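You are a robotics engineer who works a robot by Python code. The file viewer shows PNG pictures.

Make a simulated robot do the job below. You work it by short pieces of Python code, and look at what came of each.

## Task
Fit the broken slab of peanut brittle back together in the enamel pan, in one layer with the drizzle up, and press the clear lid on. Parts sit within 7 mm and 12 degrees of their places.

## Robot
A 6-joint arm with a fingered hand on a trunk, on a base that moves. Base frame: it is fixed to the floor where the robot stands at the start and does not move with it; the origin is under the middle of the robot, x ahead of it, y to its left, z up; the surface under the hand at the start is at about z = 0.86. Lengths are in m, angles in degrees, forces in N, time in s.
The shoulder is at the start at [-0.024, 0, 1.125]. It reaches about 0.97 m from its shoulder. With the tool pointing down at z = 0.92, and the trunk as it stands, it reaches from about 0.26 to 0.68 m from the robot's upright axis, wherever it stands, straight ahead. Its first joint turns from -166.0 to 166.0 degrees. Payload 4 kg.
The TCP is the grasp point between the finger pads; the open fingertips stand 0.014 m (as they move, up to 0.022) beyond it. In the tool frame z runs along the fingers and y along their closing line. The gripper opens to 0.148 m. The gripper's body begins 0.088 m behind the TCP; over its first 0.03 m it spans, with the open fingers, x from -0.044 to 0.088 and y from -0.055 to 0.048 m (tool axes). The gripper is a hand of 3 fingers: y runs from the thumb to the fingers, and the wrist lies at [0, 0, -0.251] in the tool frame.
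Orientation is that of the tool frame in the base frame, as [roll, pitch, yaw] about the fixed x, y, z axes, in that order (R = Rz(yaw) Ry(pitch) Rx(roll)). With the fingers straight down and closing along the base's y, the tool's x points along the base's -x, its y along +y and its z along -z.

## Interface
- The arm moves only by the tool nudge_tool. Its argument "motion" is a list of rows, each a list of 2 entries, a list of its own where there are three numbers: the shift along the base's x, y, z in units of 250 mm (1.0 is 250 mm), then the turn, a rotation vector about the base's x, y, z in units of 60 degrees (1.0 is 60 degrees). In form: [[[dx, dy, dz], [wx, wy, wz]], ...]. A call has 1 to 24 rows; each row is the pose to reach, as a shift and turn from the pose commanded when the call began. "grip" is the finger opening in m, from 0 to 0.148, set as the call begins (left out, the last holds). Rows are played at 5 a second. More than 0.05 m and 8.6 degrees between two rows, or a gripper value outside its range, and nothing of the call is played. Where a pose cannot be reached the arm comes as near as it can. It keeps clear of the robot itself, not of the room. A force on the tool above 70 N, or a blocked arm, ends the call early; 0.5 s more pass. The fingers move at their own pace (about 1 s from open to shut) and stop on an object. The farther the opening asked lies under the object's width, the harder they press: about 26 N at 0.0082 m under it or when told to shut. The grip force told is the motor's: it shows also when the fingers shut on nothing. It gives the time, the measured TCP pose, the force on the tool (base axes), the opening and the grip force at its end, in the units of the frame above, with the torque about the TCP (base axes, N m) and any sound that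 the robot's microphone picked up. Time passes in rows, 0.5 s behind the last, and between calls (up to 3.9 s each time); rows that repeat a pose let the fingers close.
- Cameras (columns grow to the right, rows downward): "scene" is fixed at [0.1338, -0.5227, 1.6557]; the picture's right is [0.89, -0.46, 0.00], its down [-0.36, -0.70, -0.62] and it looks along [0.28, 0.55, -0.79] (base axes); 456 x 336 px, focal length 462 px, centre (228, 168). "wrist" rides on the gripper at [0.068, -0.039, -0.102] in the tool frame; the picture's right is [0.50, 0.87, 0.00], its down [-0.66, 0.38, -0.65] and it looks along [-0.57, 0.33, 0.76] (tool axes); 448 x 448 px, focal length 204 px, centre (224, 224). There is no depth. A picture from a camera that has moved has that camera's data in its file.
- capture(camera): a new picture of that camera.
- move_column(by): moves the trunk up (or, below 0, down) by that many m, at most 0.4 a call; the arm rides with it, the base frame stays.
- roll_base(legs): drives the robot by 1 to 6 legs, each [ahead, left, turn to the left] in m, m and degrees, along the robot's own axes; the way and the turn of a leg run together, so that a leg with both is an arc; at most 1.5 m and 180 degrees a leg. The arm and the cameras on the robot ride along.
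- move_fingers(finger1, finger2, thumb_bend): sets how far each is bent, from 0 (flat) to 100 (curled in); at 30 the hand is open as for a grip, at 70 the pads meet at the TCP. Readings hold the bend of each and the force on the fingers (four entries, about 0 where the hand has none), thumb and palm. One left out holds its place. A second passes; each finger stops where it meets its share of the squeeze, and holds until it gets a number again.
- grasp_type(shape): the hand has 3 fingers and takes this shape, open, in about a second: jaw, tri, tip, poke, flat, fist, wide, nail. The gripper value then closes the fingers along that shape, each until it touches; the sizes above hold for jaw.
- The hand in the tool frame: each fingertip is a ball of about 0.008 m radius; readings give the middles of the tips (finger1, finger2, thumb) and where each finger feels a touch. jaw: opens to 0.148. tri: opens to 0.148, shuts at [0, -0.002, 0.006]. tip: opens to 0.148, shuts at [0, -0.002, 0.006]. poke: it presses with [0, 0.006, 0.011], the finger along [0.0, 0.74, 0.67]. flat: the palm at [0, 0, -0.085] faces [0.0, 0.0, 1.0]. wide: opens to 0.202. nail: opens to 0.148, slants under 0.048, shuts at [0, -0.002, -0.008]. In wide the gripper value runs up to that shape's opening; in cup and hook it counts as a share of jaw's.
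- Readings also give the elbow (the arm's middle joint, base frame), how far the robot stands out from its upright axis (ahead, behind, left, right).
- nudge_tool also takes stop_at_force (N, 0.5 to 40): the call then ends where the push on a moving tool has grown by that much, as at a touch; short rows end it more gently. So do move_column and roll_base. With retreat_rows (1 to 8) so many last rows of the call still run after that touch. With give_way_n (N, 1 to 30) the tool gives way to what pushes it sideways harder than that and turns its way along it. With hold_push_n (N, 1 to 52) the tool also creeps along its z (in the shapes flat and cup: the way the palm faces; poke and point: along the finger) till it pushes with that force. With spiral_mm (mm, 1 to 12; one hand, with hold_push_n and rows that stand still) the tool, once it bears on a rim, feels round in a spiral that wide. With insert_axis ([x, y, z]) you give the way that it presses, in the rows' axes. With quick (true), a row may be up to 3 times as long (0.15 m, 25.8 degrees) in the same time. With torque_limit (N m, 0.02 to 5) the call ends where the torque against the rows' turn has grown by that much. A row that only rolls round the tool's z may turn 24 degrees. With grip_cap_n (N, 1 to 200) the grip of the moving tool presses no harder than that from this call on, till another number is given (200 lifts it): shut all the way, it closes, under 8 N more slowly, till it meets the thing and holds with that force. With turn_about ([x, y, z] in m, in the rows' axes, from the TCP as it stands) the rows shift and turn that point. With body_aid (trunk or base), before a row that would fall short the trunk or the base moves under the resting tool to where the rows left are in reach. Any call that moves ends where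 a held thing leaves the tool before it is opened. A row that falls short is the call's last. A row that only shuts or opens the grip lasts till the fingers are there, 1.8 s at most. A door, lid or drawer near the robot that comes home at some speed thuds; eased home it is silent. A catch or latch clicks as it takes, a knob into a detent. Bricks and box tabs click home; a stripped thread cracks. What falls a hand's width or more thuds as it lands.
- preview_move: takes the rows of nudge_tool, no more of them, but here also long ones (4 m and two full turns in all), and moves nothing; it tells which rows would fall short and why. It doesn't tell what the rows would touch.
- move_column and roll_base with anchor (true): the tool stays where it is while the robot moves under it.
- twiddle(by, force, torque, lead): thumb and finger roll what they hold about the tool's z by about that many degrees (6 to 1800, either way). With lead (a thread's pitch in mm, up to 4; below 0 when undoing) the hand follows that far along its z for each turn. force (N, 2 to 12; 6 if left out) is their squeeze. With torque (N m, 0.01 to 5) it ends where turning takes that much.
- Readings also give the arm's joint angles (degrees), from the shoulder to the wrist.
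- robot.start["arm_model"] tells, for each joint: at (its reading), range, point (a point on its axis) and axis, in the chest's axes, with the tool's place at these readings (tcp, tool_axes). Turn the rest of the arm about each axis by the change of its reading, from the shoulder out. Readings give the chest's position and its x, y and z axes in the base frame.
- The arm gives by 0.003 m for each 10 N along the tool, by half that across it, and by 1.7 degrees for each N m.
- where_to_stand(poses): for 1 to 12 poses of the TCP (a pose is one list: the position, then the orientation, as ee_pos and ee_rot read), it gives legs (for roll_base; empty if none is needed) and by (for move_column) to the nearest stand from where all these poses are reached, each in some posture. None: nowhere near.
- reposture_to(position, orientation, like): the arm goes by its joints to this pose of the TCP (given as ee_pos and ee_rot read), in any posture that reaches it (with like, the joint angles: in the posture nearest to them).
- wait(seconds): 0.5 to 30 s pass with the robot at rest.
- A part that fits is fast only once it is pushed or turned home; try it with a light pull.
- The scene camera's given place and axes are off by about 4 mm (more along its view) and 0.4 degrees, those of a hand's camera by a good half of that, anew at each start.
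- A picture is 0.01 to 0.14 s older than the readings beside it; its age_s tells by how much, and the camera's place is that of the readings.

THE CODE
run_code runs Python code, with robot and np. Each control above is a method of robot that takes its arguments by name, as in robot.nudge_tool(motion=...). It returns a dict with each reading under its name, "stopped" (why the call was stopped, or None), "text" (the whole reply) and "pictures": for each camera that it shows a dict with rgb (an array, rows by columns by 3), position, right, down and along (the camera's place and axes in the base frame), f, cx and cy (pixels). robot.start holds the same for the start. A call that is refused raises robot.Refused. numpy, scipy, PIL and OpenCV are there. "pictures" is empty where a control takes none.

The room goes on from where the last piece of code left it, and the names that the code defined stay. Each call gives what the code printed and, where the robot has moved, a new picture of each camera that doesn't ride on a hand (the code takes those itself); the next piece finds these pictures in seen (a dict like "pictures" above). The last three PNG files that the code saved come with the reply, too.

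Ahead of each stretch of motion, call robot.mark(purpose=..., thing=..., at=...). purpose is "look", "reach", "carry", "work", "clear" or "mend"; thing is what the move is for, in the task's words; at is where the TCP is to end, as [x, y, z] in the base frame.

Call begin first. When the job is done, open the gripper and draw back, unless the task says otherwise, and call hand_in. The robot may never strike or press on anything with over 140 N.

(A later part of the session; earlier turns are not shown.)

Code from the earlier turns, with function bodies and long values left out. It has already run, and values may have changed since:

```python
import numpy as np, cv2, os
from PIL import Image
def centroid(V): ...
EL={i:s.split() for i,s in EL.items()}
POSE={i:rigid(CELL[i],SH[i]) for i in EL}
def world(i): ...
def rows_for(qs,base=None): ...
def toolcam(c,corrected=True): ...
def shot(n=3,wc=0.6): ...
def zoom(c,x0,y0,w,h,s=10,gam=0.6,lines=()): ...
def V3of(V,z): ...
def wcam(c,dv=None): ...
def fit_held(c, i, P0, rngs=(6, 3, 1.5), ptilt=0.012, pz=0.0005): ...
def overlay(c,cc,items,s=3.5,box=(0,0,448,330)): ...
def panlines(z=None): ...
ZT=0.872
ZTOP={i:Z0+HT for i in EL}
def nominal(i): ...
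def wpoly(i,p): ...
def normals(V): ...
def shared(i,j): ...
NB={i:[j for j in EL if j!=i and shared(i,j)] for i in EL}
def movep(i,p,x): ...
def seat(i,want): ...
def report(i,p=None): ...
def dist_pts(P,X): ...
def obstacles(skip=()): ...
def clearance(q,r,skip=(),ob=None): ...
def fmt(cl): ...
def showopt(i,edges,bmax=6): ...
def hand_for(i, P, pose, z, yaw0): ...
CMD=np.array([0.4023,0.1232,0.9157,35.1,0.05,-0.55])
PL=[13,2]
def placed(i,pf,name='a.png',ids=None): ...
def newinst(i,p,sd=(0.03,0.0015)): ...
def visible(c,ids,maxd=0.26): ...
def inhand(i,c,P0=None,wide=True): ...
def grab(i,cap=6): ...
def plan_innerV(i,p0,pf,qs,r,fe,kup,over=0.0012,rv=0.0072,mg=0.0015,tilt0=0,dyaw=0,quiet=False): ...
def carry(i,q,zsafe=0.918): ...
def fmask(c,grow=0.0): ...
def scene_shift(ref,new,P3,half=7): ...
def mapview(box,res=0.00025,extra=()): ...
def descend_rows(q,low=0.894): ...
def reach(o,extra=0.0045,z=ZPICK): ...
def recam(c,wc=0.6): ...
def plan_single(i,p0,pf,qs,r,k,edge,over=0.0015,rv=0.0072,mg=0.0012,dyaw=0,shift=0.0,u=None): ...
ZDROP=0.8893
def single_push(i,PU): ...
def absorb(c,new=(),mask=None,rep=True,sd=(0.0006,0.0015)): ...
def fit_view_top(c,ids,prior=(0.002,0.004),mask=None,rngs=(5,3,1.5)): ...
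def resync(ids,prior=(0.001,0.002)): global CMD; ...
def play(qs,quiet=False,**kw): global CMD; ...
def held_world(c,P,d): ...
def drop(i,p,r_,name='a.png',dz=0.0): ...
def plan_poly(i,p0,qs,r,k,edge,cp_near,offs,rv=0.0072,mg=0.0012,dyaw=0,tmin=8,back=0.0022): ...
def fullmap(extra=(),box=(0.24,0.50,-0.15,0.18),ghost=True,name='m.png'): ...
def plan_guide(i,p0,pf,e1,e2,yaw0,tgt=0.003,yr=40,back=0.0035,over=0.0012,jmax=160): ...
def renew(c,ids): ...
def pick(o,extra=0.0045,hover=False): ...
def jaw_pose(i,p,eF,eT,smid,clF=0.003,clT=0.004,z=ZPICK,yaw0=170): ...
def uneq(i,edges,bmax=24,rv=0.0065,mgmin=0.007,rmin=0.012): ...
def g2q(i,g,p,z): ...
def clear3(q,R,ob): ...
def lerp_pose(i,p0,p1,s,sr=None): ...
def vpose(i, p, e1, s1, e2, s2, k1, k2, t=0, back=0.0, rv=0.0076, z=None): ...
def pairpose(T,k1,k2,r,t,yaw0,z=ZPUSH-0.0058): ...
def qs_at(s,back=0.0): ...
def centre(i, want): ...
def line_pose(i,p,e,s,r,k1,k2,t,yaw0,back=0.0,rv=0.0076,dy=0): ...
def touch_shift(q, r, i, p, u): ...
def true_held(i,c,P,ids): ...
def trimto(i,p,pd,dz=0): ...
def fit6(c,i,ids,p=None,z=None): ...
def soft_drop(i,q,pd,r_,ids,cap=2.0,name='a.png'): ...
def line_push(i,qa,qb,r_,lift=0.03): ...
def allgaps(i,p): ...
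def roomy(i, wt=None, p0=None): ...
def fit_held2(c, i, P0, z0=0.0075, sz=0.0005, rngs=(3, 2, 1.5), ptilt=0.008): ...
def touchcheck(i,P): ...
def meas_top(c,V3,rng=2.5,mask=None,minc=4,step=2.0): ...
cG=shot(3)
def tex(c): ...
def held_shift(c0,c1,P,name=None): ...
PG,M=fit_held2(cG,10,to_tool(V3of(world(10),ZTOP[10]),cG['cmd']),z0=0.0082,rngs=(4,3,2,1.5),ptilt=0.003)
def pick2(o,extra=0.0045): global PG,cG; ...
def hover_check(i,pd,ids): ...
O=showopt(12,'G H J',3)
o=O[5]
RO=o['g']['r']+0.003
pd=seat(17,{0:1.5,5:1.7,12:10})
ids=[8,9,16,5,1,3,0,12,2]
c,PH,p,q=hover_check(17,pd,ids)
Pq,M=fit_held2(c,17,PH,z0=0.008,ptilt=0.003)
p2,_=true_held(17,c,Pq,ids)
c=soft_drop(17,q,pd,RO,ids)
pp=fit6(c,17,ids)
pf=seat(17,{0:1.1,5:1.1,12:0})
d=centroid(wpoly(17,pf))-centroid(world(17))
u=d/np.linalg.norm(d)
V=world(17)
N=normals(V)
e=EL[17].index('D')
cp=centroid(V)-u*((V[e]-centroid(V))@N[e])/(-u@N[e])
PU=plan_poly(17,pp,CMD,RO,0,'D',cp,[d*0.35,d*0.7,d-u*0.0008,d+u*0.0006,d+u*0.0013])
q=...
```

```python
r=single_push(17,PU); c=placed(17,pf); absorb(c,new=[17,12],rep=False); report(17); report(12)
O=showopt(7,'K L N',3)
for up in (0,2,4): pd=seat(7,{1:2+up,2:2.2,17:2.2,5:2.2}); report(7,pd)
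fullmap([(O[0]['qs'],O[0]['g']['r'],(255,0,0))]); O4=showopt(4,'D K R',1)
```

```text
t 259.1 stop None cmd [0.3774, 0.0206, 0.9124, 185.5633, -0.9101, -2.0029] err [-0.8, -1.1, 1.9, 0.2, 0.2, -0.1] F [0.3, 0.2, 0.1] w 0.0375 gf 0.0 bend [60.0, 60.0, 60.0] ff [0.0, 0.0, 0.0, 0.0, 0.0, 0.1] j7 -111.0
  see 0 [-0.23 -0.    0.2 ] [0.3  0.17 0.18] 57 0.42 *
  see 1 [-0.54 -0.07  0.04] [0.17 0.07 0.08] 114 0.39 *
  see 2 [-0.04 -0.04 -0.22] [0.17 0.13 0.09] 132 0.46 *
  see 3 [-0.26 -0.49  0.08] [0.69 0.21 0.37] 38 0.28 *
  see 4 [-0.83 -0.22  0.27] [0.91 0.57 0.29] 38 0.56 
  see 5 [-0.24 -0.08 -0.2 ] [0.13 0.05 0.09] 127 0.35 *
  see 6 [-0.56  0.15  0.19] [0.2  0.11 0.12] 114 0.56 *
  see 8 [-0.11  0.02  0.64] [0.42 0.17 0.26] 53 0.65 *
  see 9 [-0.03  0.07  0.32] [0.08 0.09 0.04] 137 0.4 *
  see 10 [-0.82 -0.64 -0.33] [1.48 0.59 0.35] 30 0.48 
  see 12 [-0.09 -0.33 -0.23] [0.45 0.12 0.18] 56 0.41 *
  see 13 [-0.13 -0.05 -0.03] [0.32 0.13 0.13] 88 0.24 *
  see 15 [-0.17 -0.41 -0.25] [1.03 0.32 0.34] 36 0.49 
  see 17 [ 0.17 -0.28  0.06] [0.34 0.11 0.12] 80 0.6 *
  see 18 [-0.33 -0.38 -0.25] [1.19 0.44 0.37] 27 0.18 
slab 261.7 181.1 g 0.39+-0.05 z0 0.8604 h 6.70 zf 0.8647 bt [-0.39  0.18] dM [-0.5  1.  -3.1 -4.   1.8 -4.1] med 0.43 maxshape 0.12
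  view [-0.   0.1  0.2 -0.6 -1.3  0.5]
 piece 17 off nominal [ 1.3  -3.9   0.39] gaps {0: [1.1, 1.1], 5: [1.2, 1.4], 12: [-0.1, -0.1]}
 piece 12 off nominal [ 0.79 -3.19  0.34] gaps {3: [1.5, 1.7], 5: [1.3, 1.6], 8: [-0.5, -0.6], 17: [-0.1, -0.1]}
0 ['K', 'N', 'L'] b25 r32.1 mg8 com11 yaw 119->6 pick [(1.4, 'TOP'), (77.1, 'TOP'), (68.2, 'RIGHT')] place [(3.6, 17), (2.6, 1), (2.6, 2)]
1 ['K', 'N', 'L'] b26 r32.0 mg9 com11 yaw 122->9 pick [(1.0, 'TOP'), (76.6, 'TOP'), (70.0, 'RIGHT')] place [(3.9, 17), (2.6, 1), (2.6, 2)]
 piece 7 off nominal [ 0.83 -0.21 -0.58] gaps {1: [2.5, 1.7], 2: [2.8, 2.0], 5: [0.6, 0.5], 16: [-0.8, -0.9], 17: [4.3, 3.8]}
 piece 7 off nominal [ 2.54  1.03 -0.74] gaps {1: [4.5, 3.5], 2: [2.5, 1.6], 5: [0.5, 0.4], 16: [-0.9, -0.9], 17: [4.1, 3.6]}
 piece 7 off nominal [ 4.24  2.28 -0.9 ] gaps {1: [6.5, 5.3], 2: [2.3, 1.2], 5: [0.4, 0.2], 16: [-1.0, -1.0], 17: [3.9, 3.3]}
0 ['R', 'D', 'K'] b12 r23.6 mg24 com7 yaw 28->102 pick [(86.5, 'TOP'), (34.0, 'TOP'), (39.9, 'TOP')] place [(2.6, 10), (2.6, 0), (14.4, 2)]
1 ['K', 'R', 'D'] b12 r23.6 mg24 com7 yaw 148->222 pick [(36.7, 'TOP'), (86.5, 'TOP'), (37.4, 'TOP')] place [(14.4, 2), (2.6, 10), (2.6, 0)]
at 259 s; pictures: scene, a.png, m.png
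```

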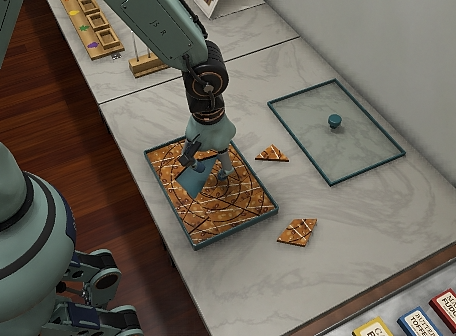

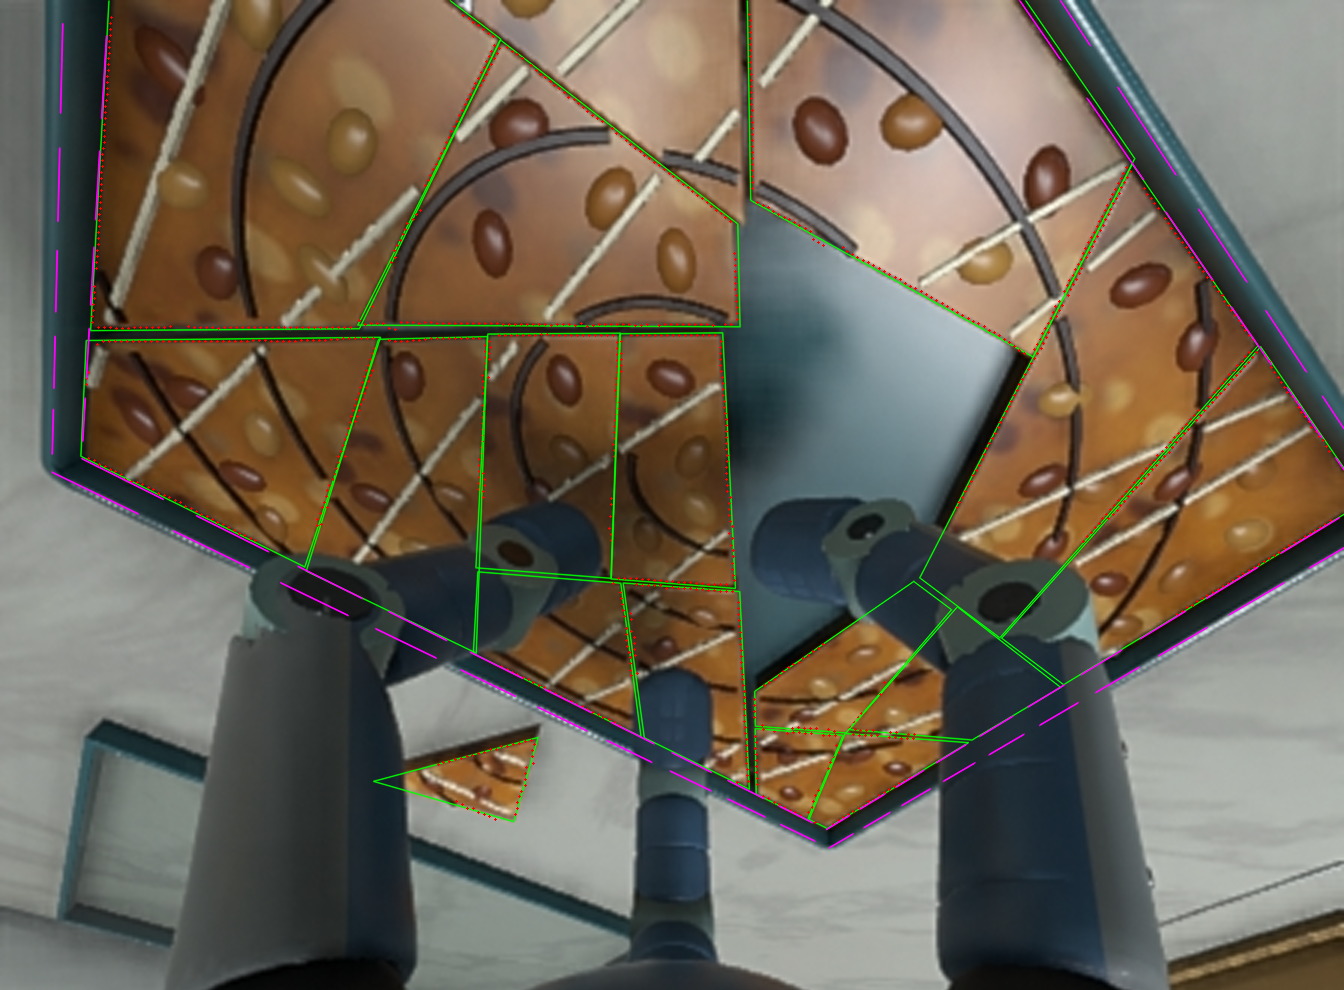

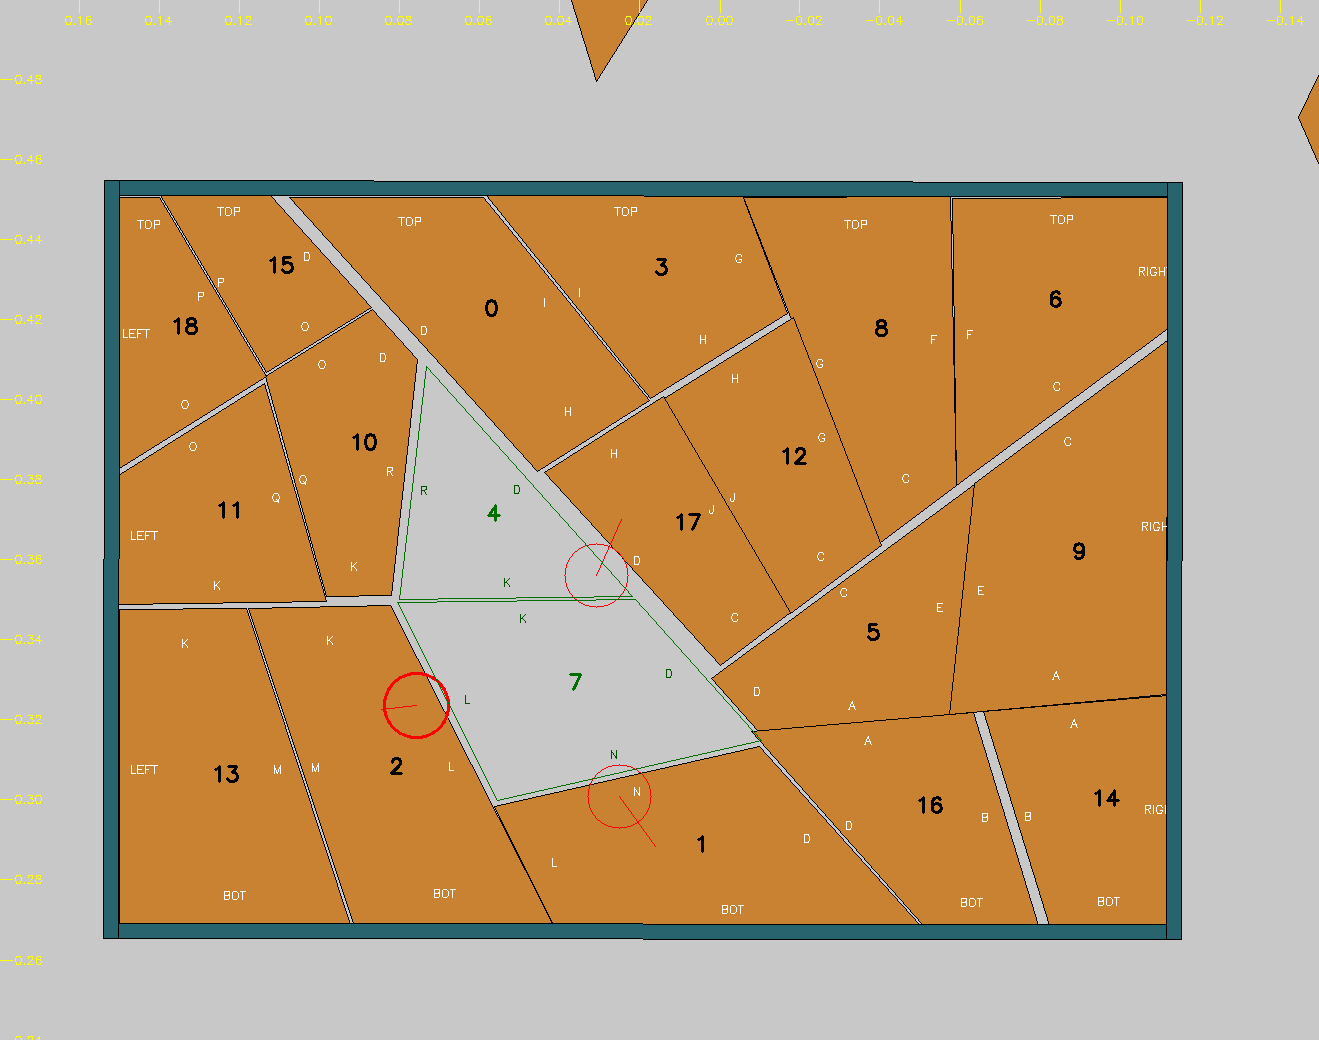

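```python
def sdist(A,B):
    # signed distance between convex polygons (separating axis)
    d=max(max(((B-A[k])@n).min() for k,n in enumerate(normals(A))),max(((A-B[k])@n).min() for k,n in enumerate(normals(B))))
    return d if d<0 else min(dist_pts(A,B).min(),dist_pts(B,A).min())
def sd_all(i,p): V=wpoly(i,p); return {j:round(sdist(V,world(j))*1e3,1) for j in PL if j!=i and np.linalg.norm(centroid(world(j))-centroid(V))<0.09 and sdist(V,world(j))<0.008}
best=[]
for dx in np.arange(0,0.009,0.001):
    bb=max(((min(sdist(wpoly(7,movep(7,nominal(7),[dx,dy,np.radians(da)])),world(j)) for j in (1,2,5,16,17,10)),dy,da) for dy in np.arange(0,0.006,0.00025) for da in np.arange(-4,4.1,0.5)))
    p=movep(7,nominal(7),[dx,bb[1],np.radians(bb[2])]); print(round(dx*1e3),np.round([bb[0]*1e3,bb[1]*1e3,bb[2]],2),sd_all(7,p)); best.append(p)
o=O[0]; ob=obstacles([7])
for sh in (0,0.001,0.0015): print(sh,fmt(clearance(o['qp']+[0,-sh,0,0,0,0],o['g']['r']+0.004,ob=ob)),fmt(clearance(o['qp']+[0,-sh,0,0,0,0],o['g']['r']+0.004,ob=[(7,world(7),ZTOP[7]+0.01)])))
```

```text
0 [ 0.64  0.75 -1.  ] {2: np.float64(0.6), 1: np.float64(0.8), 10: np.float64(1.5), 5: np.float64(2.0), 17: np.float64(5.1)}
1 [ 0.73  0.75 -2.  ] {2: np.float64(0.8), 1: np.float64(1.0), 10: np.float64(1.4), 5: np.float64(1.7), 17: np.float64(4.3)}
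2 [ 0.84  0.75 -3.5 ] {2: np.float64(0.9), 1: np.float64(0.8), 10: np.float64(1.8), 5: np.float64(1.6), 17: np.float64(3.5)}
3 [ 0.98  1.   -4.  ] {2: np.float64(1.0), 1: np.float64(1.5), 10: np.float64(1.6), 5: np.float64(1.4), 17: np.float64(3.0)}
4 [ 0.81  1.5  -4.  ] {2: np.float64(1.0), 1: np.float64(2.6), 10: np.float64(1.0), 5: np.float64(1.2), 17: np.float64(2.7)}
5 [ 0.39  1.75 -4.  ] {2: np.float64(1.2), 1: np.float64(3.6), 10: np.float64(0.6), 5: np.float64(0.8), 17: np.float64(2.2)}
6 [ 0.25  2.   -4.  ] {2: np.float64(1.5), 1: np.float64(4.6), 10: np.float64(0.2), 5: np.float64(0.3), 17: np.float64(1.7)}
7 [-0.11  2.25 -4.  ] {2: np.float64(1.7), 1: np.float64(5.7), 10: np.float64(-0.1), 5: np.float64(-0.1), 17: np.float64(1.2)}
8 [-0.49  2.5  -4.  ] {2: np.float64(1.9), 1: np.float64(6.7), 10: np.float64(-0.5), 5: np.float64(-0.5), 17: np.float64(0.8)}
0 [(1.7, 'TOP'), (76.7, 'TOP'), (68.0, 'RIGHT')] [(0.7, 7), (0.6, 7), (2.1, 7)]
0.001 [(2.4, 'TOP'), (77.6, 'TOP'), (69.0, 'RIGHT')] [(-0.2, 7), (1.4, 7), (2.8, 7)]
0.0015 [(2.8, 'TOP'), (78.1, 'TOP'), (69.5, 'RIGHT')] [(-0.6, 7), (1.8, 7), (3.2, 7)]
at 259 s; pictures: none, as the robot has not moved
```

```python
o=O[0]; PH=pick2(o,0.0047); RO=o['g']['r']+0.003
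```

```text
t 261.9 stop None cmd [0.4589, -0.1749, 0.8756, 118.863, 0.0, 0.0] err [-1.0, 0.8, 1.7, 0.1, -0.1, -0.3] F [0.4, 0.0, 0.0] w 0.0572 gf 0.1 bend [55.0, 54.0, 55.0] ff [0.0, 0.0, 0.0, 0.1, 0.0, 0.1] j7 -63.9
  see 7 [ 0.1  -0.07 -0.38] [0.18 0.11 0.09] 116 0.49 *
slab 261.7 181.0 g 0.39+-0.05 z0 0.8603 h 6.71 zf 0.8648 bt [-0.39  0.19] dM [-0.5  1.  -3.1 -4.   2.  -4.1] med 0.43 maxshape 0.13
  view [-0.3 -0.3  0.3  1.5 -0.3  0.8]
t 263.1 stop None cmd [0.4589, -0.1749, 0.8756, 118.863, 0.0, 0.0] err [-1.1, 0.8, 1.8, 0.1, -0.1, -0.3] F [0.2, 0.1, 0.0] w 0.0474 gf 6.0 bend [57.0, 57.0, 58.0] ff [5.0, 4.8, 0.0, 0.0, 4.3, 0.1] j7 -64.0
    touch: [[0.0219, 0.0163, 0.0076], [-0.0227, 0.0152, 0.0072], [0.0016, -0.0233, 0.007]]
[[0.0266, 0.0163, 0.0052], [-0.028, 0.0149, 0.0047], [0.0, -0.0304, 0.0049]]
  held2 [0.26 0.08 0.02] [-0.   0.   1.3] bias -0.66 88 med 0.48
  tip distances [4.9, 6.1, 6.2]
at 263 s; pictures: scene, a.png, b.png
```

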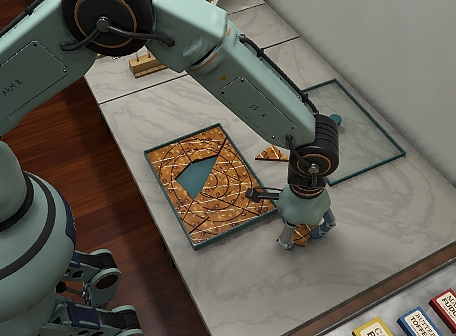

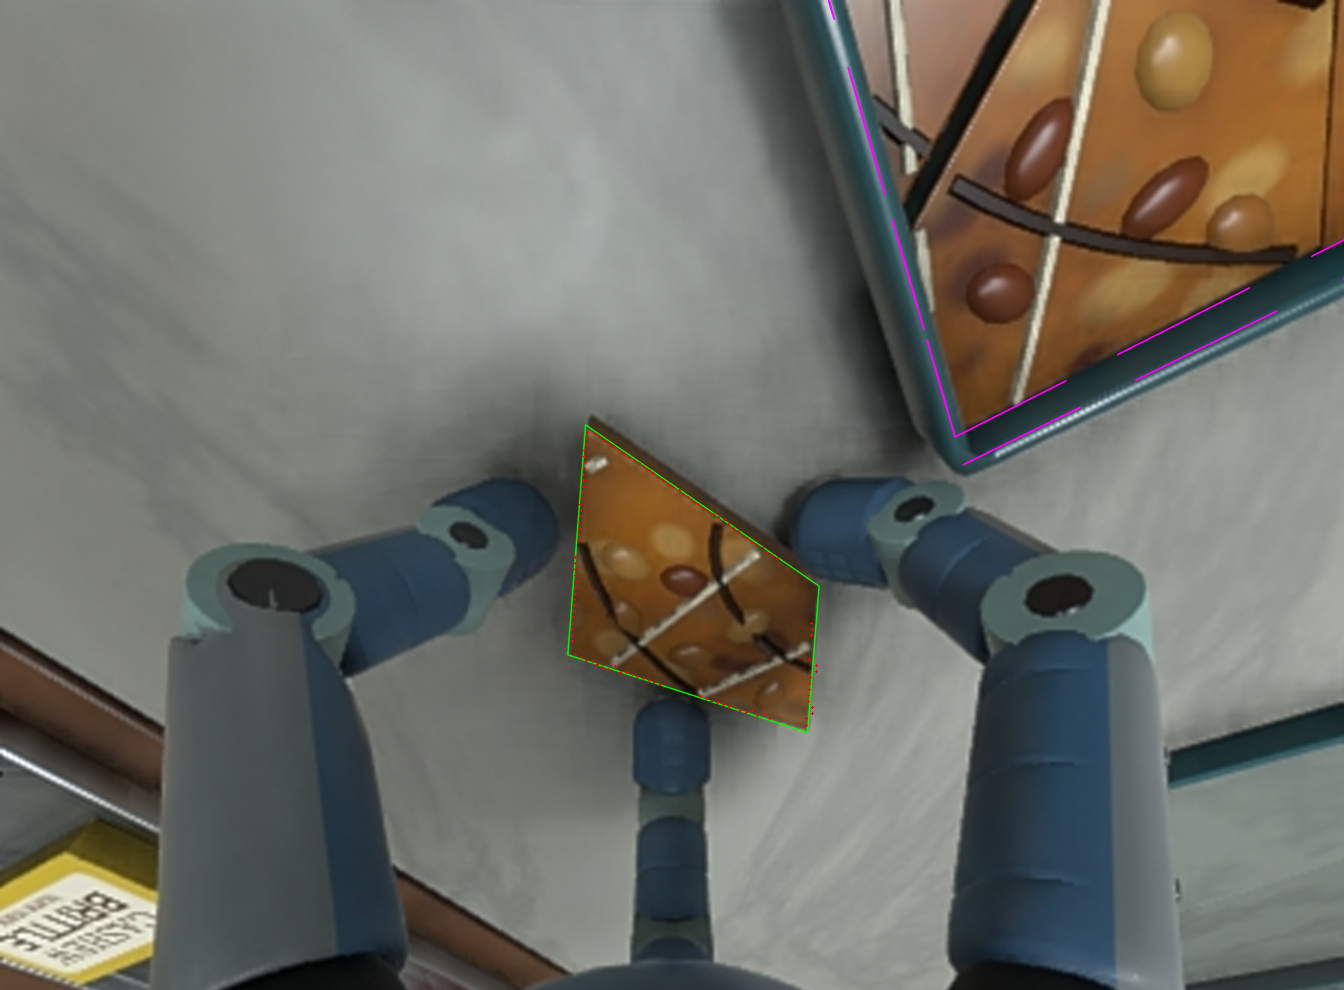

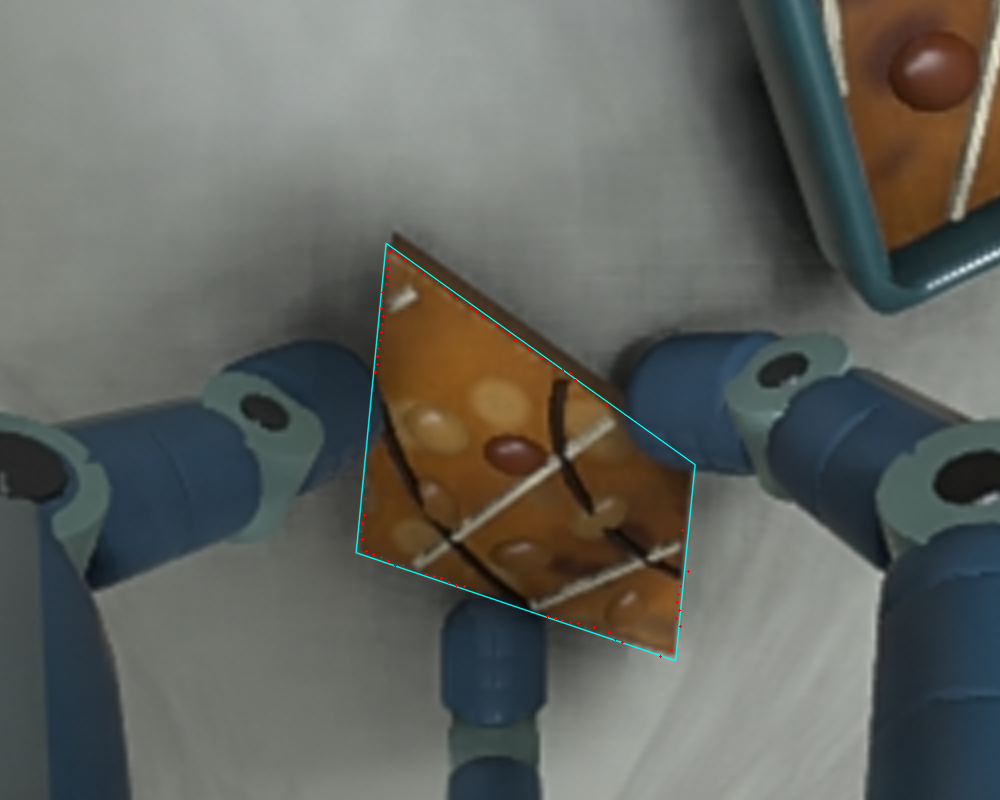

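```python
pd=best[3]; q=hand_for(7,PG,pd,ZDROP,o['qs'][3])
robot.mark(purpose='carry',thing='brittle piece 7',at=[float(x) for x in q[:3]])
r=play([CMD+[0,0,0.002,0,0,0],CMD+[0,0,0.005,0,0,0]]); print(r['fingertips'])
c=shot(3); P=held_shift(cG,c,PG); Pq,inf=fit_held(c,7,P,rngs=(3,2,1.5)); print(inf['d'],(Pq[:,2]*1e3).round(1))
Image.fromarray(overlay(c,toolcam(c),[(PG,(0,255,255),None)],4,(100,80,350,280))).save('b.png')
```

```text
t 264.0 stop None cmd [0.4589, -0.1749, 0.8806, 118.863, 0.0, 0.0] err [-0.6, 0.2, -0.4, 0.1, -0.1, -0.3] F [0.4, -0.1, 0.5] w 0.0474 gf 5.9 bend [57.0, 57.0, 58.0] ff [5.0, 4.7, 0.0, 0.1, 4.2, 0.0] j7 -63.9
    touch: [[0.0217, 0.0146, 0.0065], [-0.0231, 0.015, 0.0069], [0.0014, -0.0251, 0.0065]]
[[0.0266, 0.0163, 0.0052], [-0.028, 0.0149, 0.0047], [0.0, -0.0304, 0.0049]]
  moved in hand [ 0.02 -0.02] -0.02 n 4121 corr 0.99
[-0.97  0.43  2.53  1.01 -0.59 -0.25] [11.3 10.3 10.1 11.3]
at 264 s; pictures: scene, b.png
```

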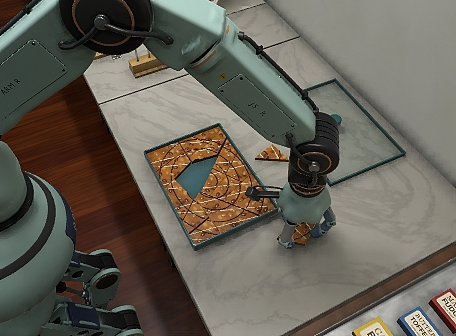

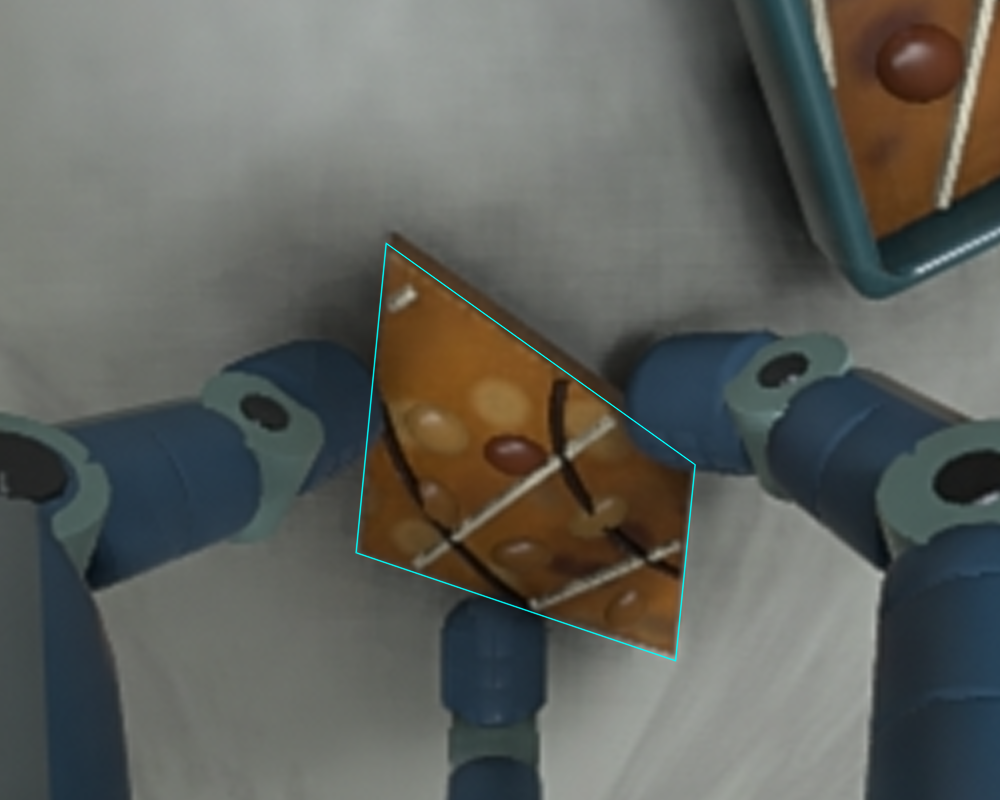

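```python
TP=np.array([[0.0218,0.0155],[-0.0229,0.0151],[0.0015,-0.0242]])
for z0 in (0.0082,0.0092,0.0102):
    P,M=fit_held2(cG,7,PG,z0=z0,sz=0.0001,ptilt=0.003); touchcheck(7,P); V=P[::-1,:2]; print('   touch',[round(float(((t-V)*normals(V)).sum(1).max())*1e3,1) for t in TP])
PG,M=fit_held2(cG,7,PG,z0=0.0091,sz=0.0001,ptilt=0.003)
q=hand_for(7,PG,pd,ZDROP+0.0005,o['qs'][3]); ids=[16,5,1,0,12,2,17,10,11,13]
r=carry(7,q); c,PH,p,q=hover_check(7,pd,ids); print(sd_all(7,p),sdist(wpoly(7,p),world(16)))
Pq,M=fit_held2(c,7,PH,z0=0.0091,sz=0.0002,ptilt=0.003); p2,_=true_held(7,c,Pq,ids); q2=trimto(7,p2,pd); print(sd_all(7,p2),sdist(wpoly(7,p2),world(16)))
```

```text
held2 [-0.04 -0.    0.  ] [-0.  0.  0.] bias -0.57 89 med 0.54
  tip distances [4.9, 6.1, 6.2]
   touch [0.1, 1.0, -0.2]
  held2 [-0.53  0.25  0.  ] [-0. -0. -0.] bias 0.03 95 med 0.42
  tip distances [5.4, 5.5, 6.2]
   touch [0.5, 0.5, -0.1]
  held2 [-1.07  0.54 -0.  ] [-0. -0. -0.] bias 0.78 101 med 0.62
  tip distances [5.9, 5.0, 6.3]
   touch [1.0, -0.1, 0.0]
  held2 [-0.44  0.22  0.  ] [-0.  -0.  -0.1] bias -0.07 95 med 0.43
t 268.2 stop None cmd [0.3304, 0.0455, 0.8898, 3.1981, 0.0, 0.0] err [-1.2, 0.0, -0.1, 0.5, 0.1, -0.1] F [-0.5, 1.2, -0.9] w 0.0469 gf 5.8 bend [58.0, 57.0, 58.0] ff [5.1, 4.6, 0.0, 0.0, 3.3, 0.0] j7 72.8
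    touch: [[0.0212, 0.0153, 0.0071], [-0.022, 0.015, 0.008], [0.0028, -0.0242, 0.0065]]
  moved in hand [0.29 0.26] -0.03 n 4003 corr 0.89
  tip distances [4.9, 6.0, 6.6]
  view [ 0.22  0.11 -0.27  1.09  3.07  1.05] [0.26 0.21 0.09 1.56 2.02 0.47] 0.48 top z [0.8805 0.8805 0.8806 0.8805]
 piece 7 off nominal [ 3.24  0.88 -3.74] gaps {1: [6.4, 1.9], 2: [5.1, 1.3], 5: [1.9, 0.8], 16: [0.7, 0.6], 17: [4.6, 2.8]}
  trim [-0.24  0.15  0.   -0.26  0.    0.  ]
{2: np.float64(1.3), 1: np.float64(1.9), 10: np.float64(1.6), 5: np.float64(1.0), 17: np.float64(2.8)} 0.0006203680246094485
  held2 [0.05 0.05 0.  ] [ 0.   0.  -0.6] bias -0.27 76 med 0.39
  view [ 0.2   0.1  -0.26  1.18  2.88  1.06] [0.26 0.22 0.09 1.57 2.02 0.48] 0.48 top z [0.8805 0.8805 0.8806 0.8805]
 piece 7 off nominal [ 3.28  0.81 -3.18] gaps {1: [6.2, 2.3], 2: [4.8, 1.5], 5: [1.5, 0.6], 16: [0.2, 0.1], 17: [4.3, 2.7]}
  trim [-0.21  0.22  0.   -0.82  0.    0.  ]
{2: np.float64(1.5), 1: np.float64(2.3), 10: np.float64(1.4), 5: np.float64(0.7), 17: np.float64(2.7)} 0.0001584494444232545
at 268 s; pictures: scene, a.png
```

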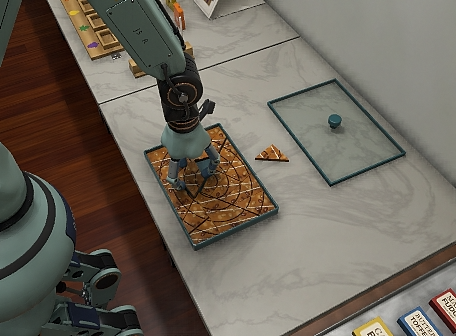

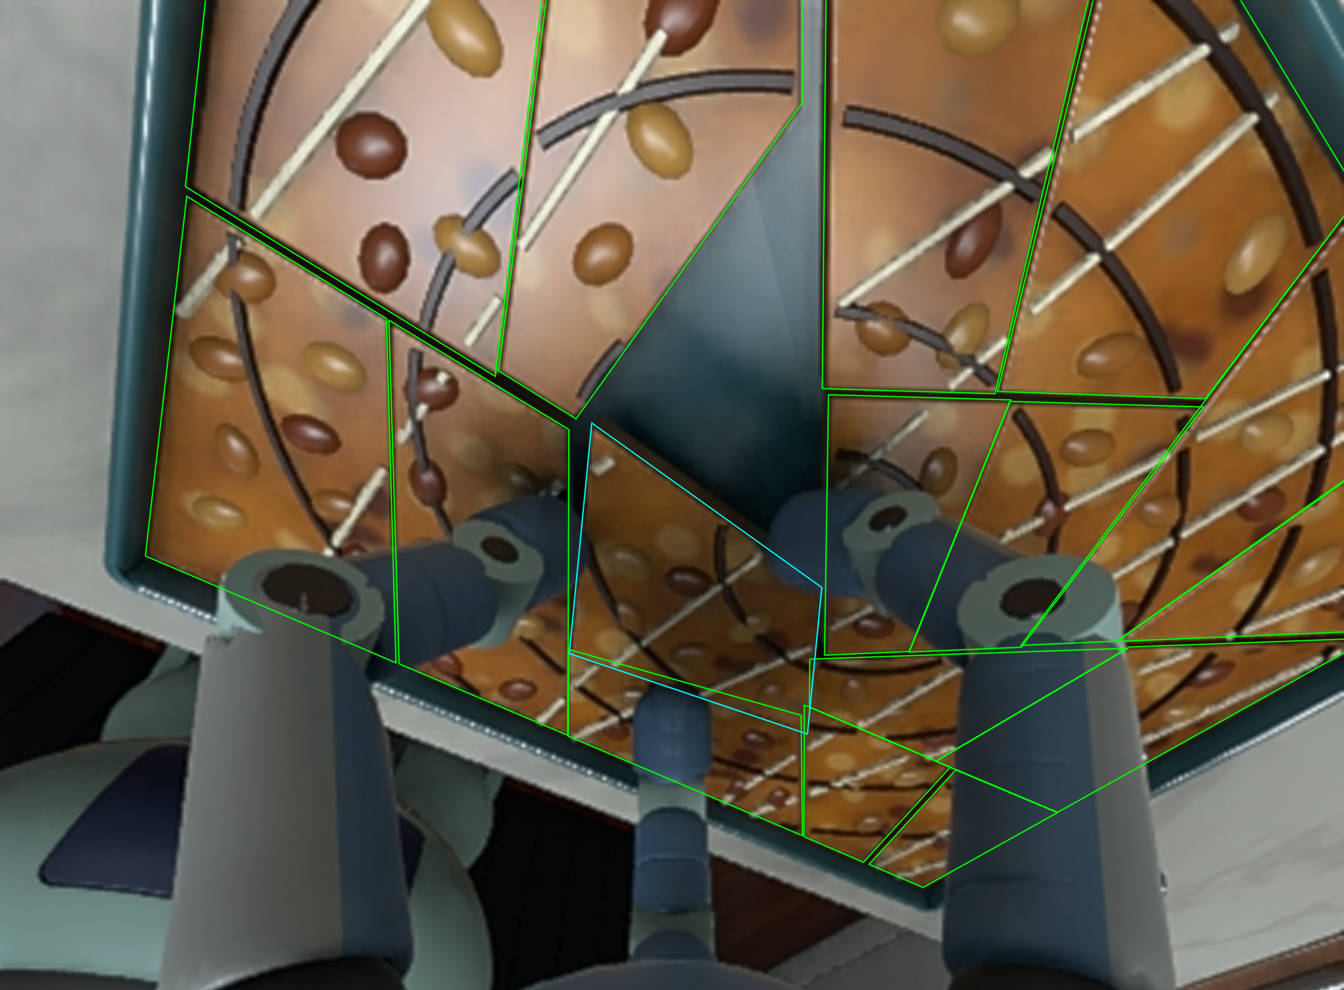

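```python
q=CMD+[-0.0002,0.0002,0,-0.5,0,0]
c=soft_drop(7,q,pd,RO,ids)
pp=fit6(c,7,ids); POSE[7]=pp; print(sd_all(7,pp))
Image.fromarray(zoom(c,160,120,140,140,s=8)).save('b.png')
```

```text
t 268.8 stop None cmd [0.3302, 0.0457, 0.8898, 2.6981, 0.0, 0.0] err [-1.0, -0.2, -0.2, 0.3, 0.0, 0.0] F [0.0, 0.7, -0.5] w 0.0459 gf 3.1 bend [57.0, 57.0, 58.0] ff [3.2, 2.6, 0.0, 0.0, 1.3, 0.0] j7 73.3
    touch: [[0.0222, 0.0159, 0.0081], [-0.0212, 0.016, 0.0083], [0.0019, -0.0244, 0.0069]]
t 269.6 stop None cmd [0.3302, 0.0457, 0.8898, 2.6981, 0.0, 0.0] err [-1.0, -0.2, 0.0, 0.3, 0.0, 0.0] F [-0.6, -0.1, 0.6] w 0.0538 gf 0.0 bend [55.0, 55.0, 55.0] ff [0.0, 0.0, 0.0, 0.0, 0.0, 0.1] j7 73.3
  landed [ 0.57 -0.28 -0.12] [0.26 0.13 0.12] 120 0.98
 piece 7 off nominal [ 3.54  0.74 -4.12] gaps {1: [6.8, 1.9], 2: [5.6, 1.4], 5: [1.9, 0.7], 16: [0.7, 0.5], 17: [4.4, 2.5]}
  view [ 0.4 -0.2 -0.2  1.5  3.1  2.1] 6dof [0.5 0.2 1.4] [ 0.2  0.7 -0.1] sd [0.2 0.1 0.5 0.3 0.4 0.1] z [0.8726 0.8728 0.8733 0.8729] 120
  flat [-0.  0. -0.] 120 0.92
 piece 7 off nominal [ 3.53  0.75 -4.12] gaps {1: [6.8, 1.9], 2: [5.6, 1.4], 5: [1.9, 0.7], 16: [0.7, 0.5], 17: [4.4, 2.5]}
{2: np.float64(1.4), 1: np.float64(1.9), 10: np.float64(1.8), 5: np.float64(0.9), 17: np.float64(2.5)}
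at 270 s; pictures: scene, a.png, b.png
```

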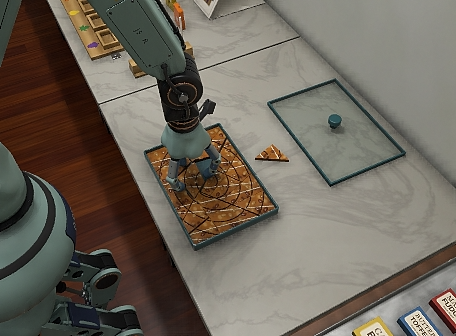

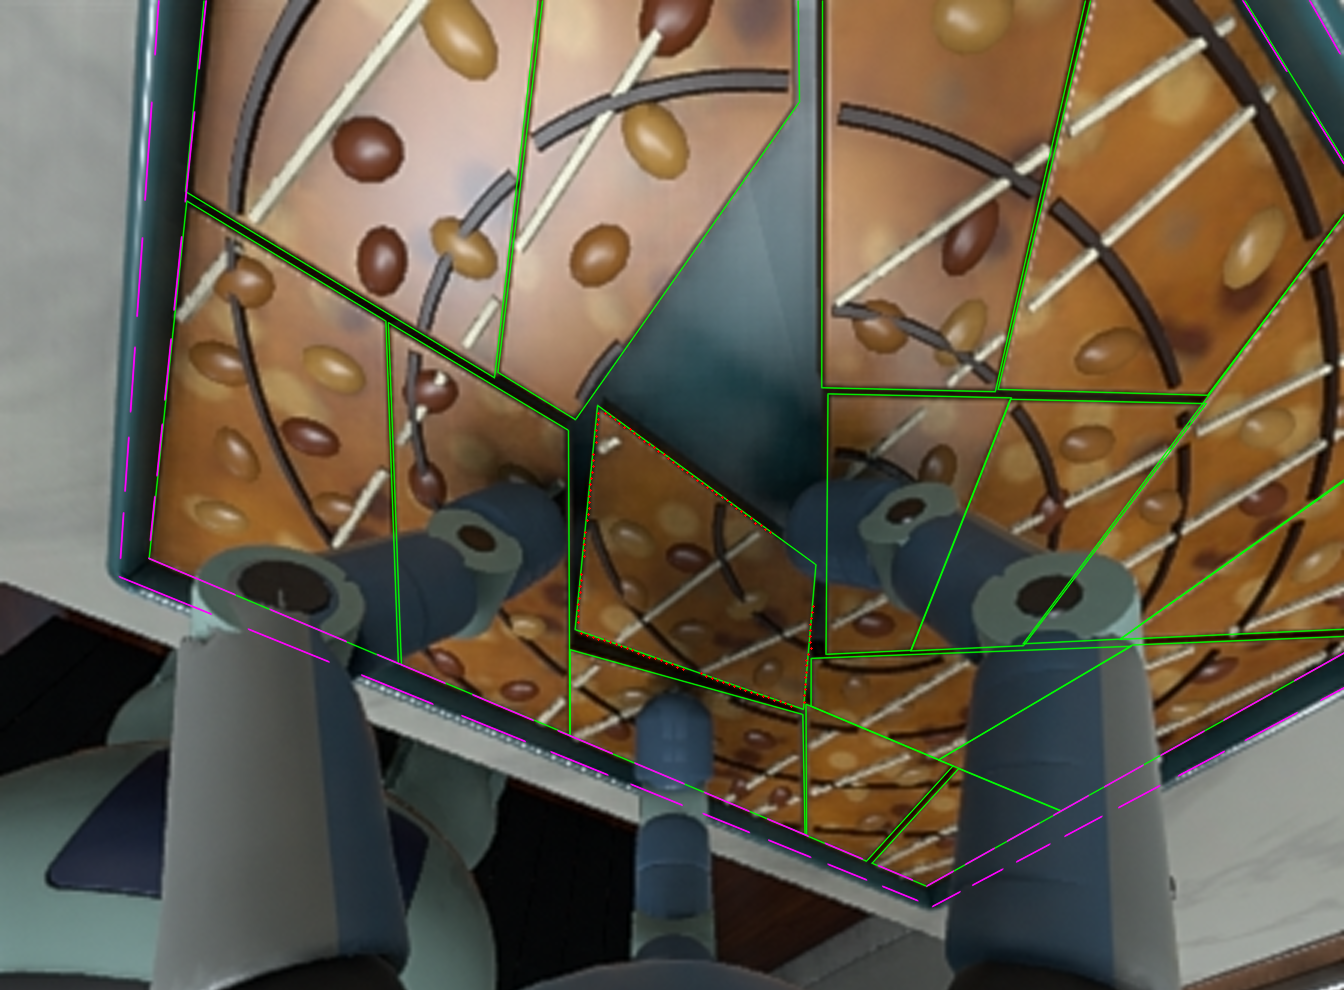

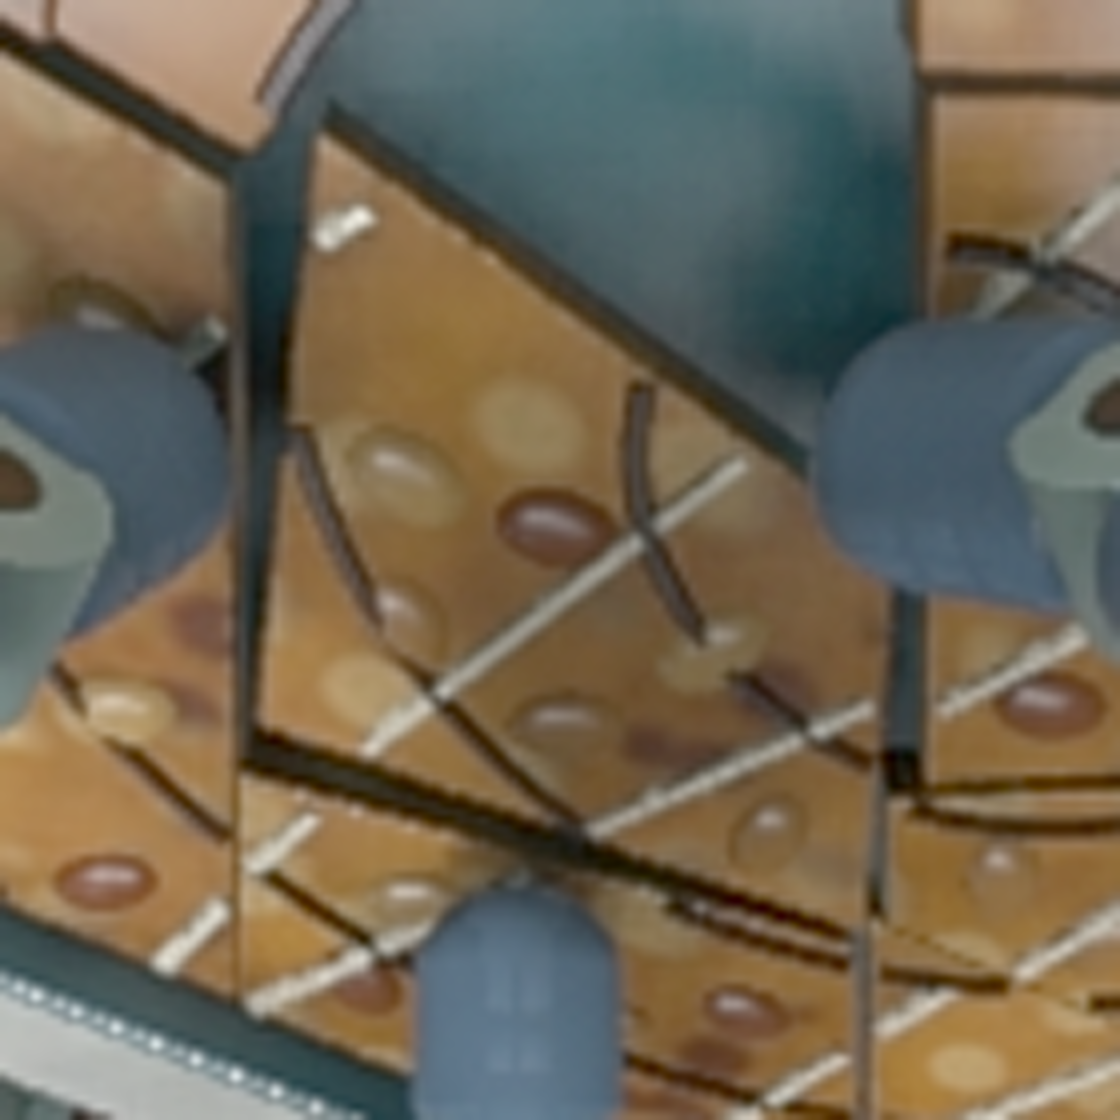

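```python
import inspect
print(EL[7]); V=wpoly(7,pp); print(V.round(4)); print(normals(V).round(3))
ps=seat(7,{1:0,2:0}); report(7,pp); report(7,ps); print(wpoly(7,ps).round(4))
for j in [0,10,17,1,2,5,16]: print(j,EL[j],world(j).round(4).tolist())
print('4 nominal',EL[4],wpoly(4,nominal(4)).round(4).tolist())
print(fmt(clearance(CMD,RO)))
c=shot(3)
Image.fromarray(overlay(c,wcam(c),[(V3of(world(j),ZT),(0,255,0),None) for j in PL]+panlines(),3)).save('a.png')
```

```text
['K', 'L', 'N', 'D']
[[ 0.3526  0.0205]
 [ 0.3561  0.08  ]
 [ 0.305   0.0585]
 [ 0.3152 -0.0084]]
[[ 0.998 -0.059]
 [-0.387  0.922]
 [-0.988 -0.151]
 [ 0.612 -0.791]]
 piece 7 off nominal [ 3.53  0.75 -4.12] gaps {1: [6.8, 1.9], 2: [5.6, 1.4], 5: [1.9, 0.7], 16: [0.7, 0.5], 17: [4.4, 2.5]}
 piece 7 off nominal [-1.7   1.02  0.09] gaps {1: [-0.0, 0.0], 2: [0.1, -0.1], 5: [2.7, 2.9], 16: [1.3, 1.3], 17: [6.7, 6.5]}
[[ 0.3486  0.0224]
 [ 0.3477  0.082 ]
 [ 0.2984  0.0568]
 [ 0.3135 -0.0092]]
0 ['H', 'I', 'TOP', 'D'] [[0.3823, 0.0458], [0.3999, 0.0177], [0.4509, 0.0592], [0.4506, 0.1078]]
10 ['Q', 'K', 'R', 'D', 'O'] [[0.406, 0.1138], [0.3511, 0.0985], [0.3513, 0.0823], [0.4103, 0.0757], [0.4228, 0.087]]
17 ['D', 'C', 'J', 'H'] [[0.3821, 0.0441], [0.3338, 0.0001], [0.3469, -0.0174], [0.4009, 0.0142]]
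1 ['BOT', 'D', 'N', 'L'] [[0.269, 0.0417], [0.269, -0.0497], [0.3136, -0.0096], [0.2984, 0.0566]]
2 ['BOT', 'L', 'K', 'M'] [[0.2692, 0.0917], [0.2693, 0.0419], [0.3487, 0.0825], [0.3481, 0.1181]]
5 ['D', 'A', 'E', 'C'] [[0.3306, 0.0024], [0.3174, -0.0093], [0.3216, -0.0572], [0.3789, -0.0636]]
16 ['D', 'BOT', 'B', 'A'] [[0.3172, -0.0077], [0.2689, -0.0505], [0.2687, -0.0796], [0.322, -0.0632]]
4 nominal ['D', 'R', 'K'] [[0.3511, 0.0221], [0.4085, 0.0736], [0.3503, 0.0802]]
[(3.8, 17), (3.3, 1), (3.3, 2)]
at 270 s; pictures: a.png
```

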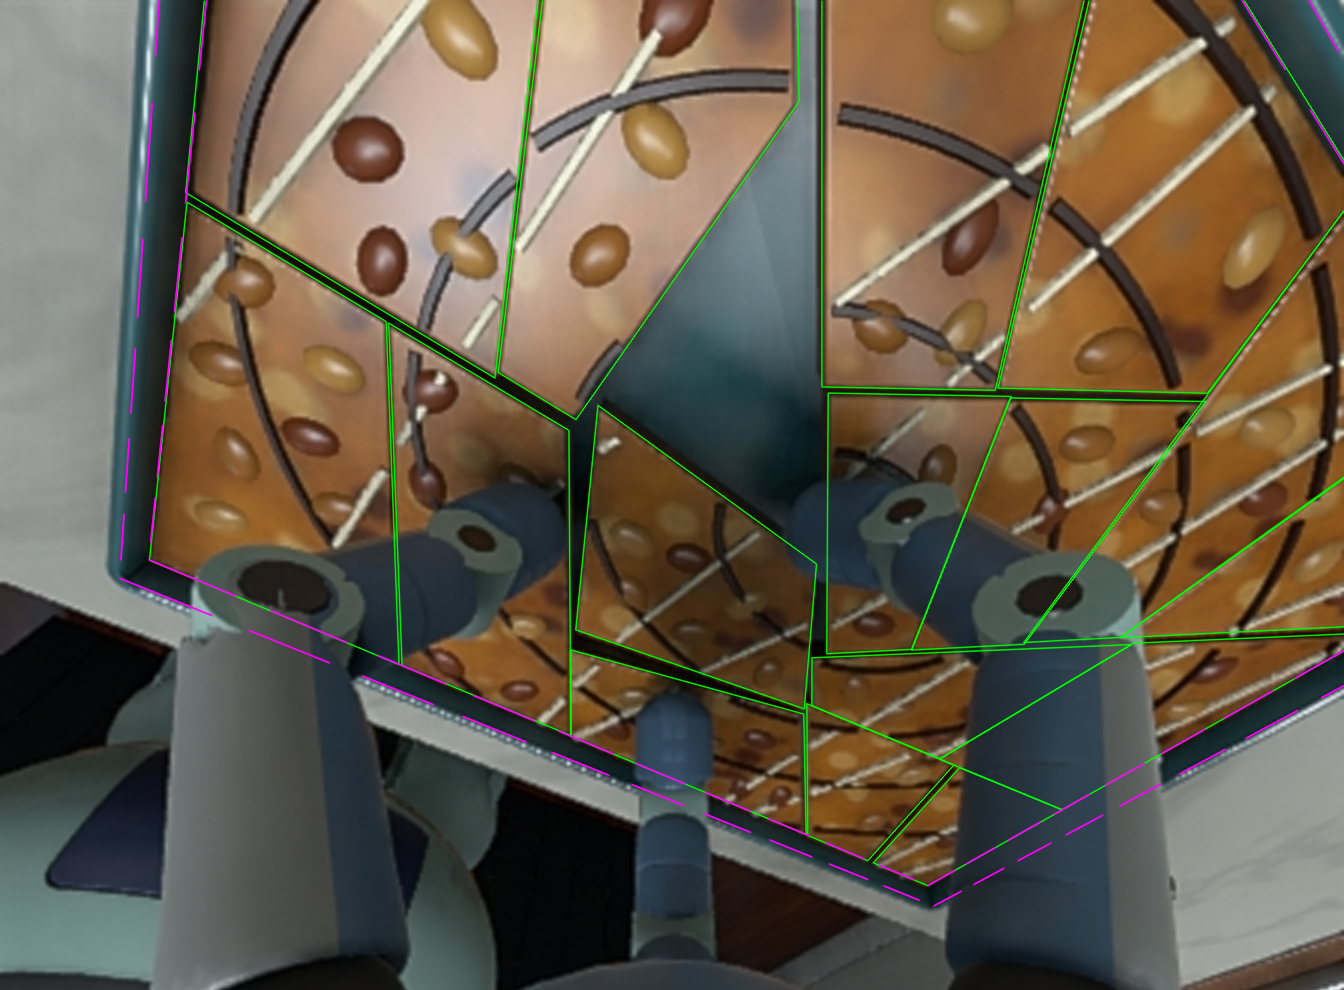

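```python
PU=plan_poly(7,pp,CMD,RO,0,'K',[0.354,0.046],[[-0.003,0.0005],[-0.0072,0.0014]])
for q in PU['rows']: print(q.round(4), fmt(clearance(q,RO,ob=obstacles([7]))))
print(robot.preview_move(motion=rows_for(PU['rows']))['text'][:600])
```

```text
poly tilt 8 slide 16.0 [(2.7, 17), (2.3, 1), (2.3, 2)]
[0.3322 0.0573 0.888  2.6981 1.8347 3.5544] [(4.6, 17), (2.8, 1), (2.8, 2)]
[0.3334 0.061  0.8862 2.6981 3.6694 7.1088] [(2.7, 17), (2.4, 1), (2.3, 2)]
[0.3312 0.0611 0.8862 2.6981 3.6694 7.1088] [(3.7, 17), (2.3, 1), (2.3, 2)]
[0.3282 0.0616 0.8862 2.6981 3.6694 7.1088] [(5.4, 17), (2.3, 1), (2.3, 2)]
[0.324  0.0625 0.8862 2.6981 3.6694 7.1088] [(7.5, 17), (2.3, 1), (2.3, 2)]
[0.324  0.0625 0.8862 2.6981 3.6694 7.1088] [(7.5, 17), (2.3, 1), (2.3, 2)]
[0.327  0.0623 0.8872 2.6981 3.6694 7.1088] [(7.0, 17), (3.3, 1), (3.3, 2)]
[0.328  0.0623 0.8962 2.6981 3.6694 7.1088] [(13.3, 17), (12.3, 1), (12.3, 2)]
[0.3275 0.0625 0.9063 2.6981 2.2017 4.2653] [(22.7, 17), (21.3, 1), (21.3, 2)]
[0.3271 0.0627 0.9124 2.6981 0.7339 1.4218] [(29.5, 17), (26.4, 1), (26.4, 2)]
every row is in reach
fingertips at the last pose, as now bent (base frame): [[0.357, 0.046, 0.906], [0.297, 0.043, 0.907], [0.325, 0.097, 0.907]]
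at 270 s; pictures: scene
```

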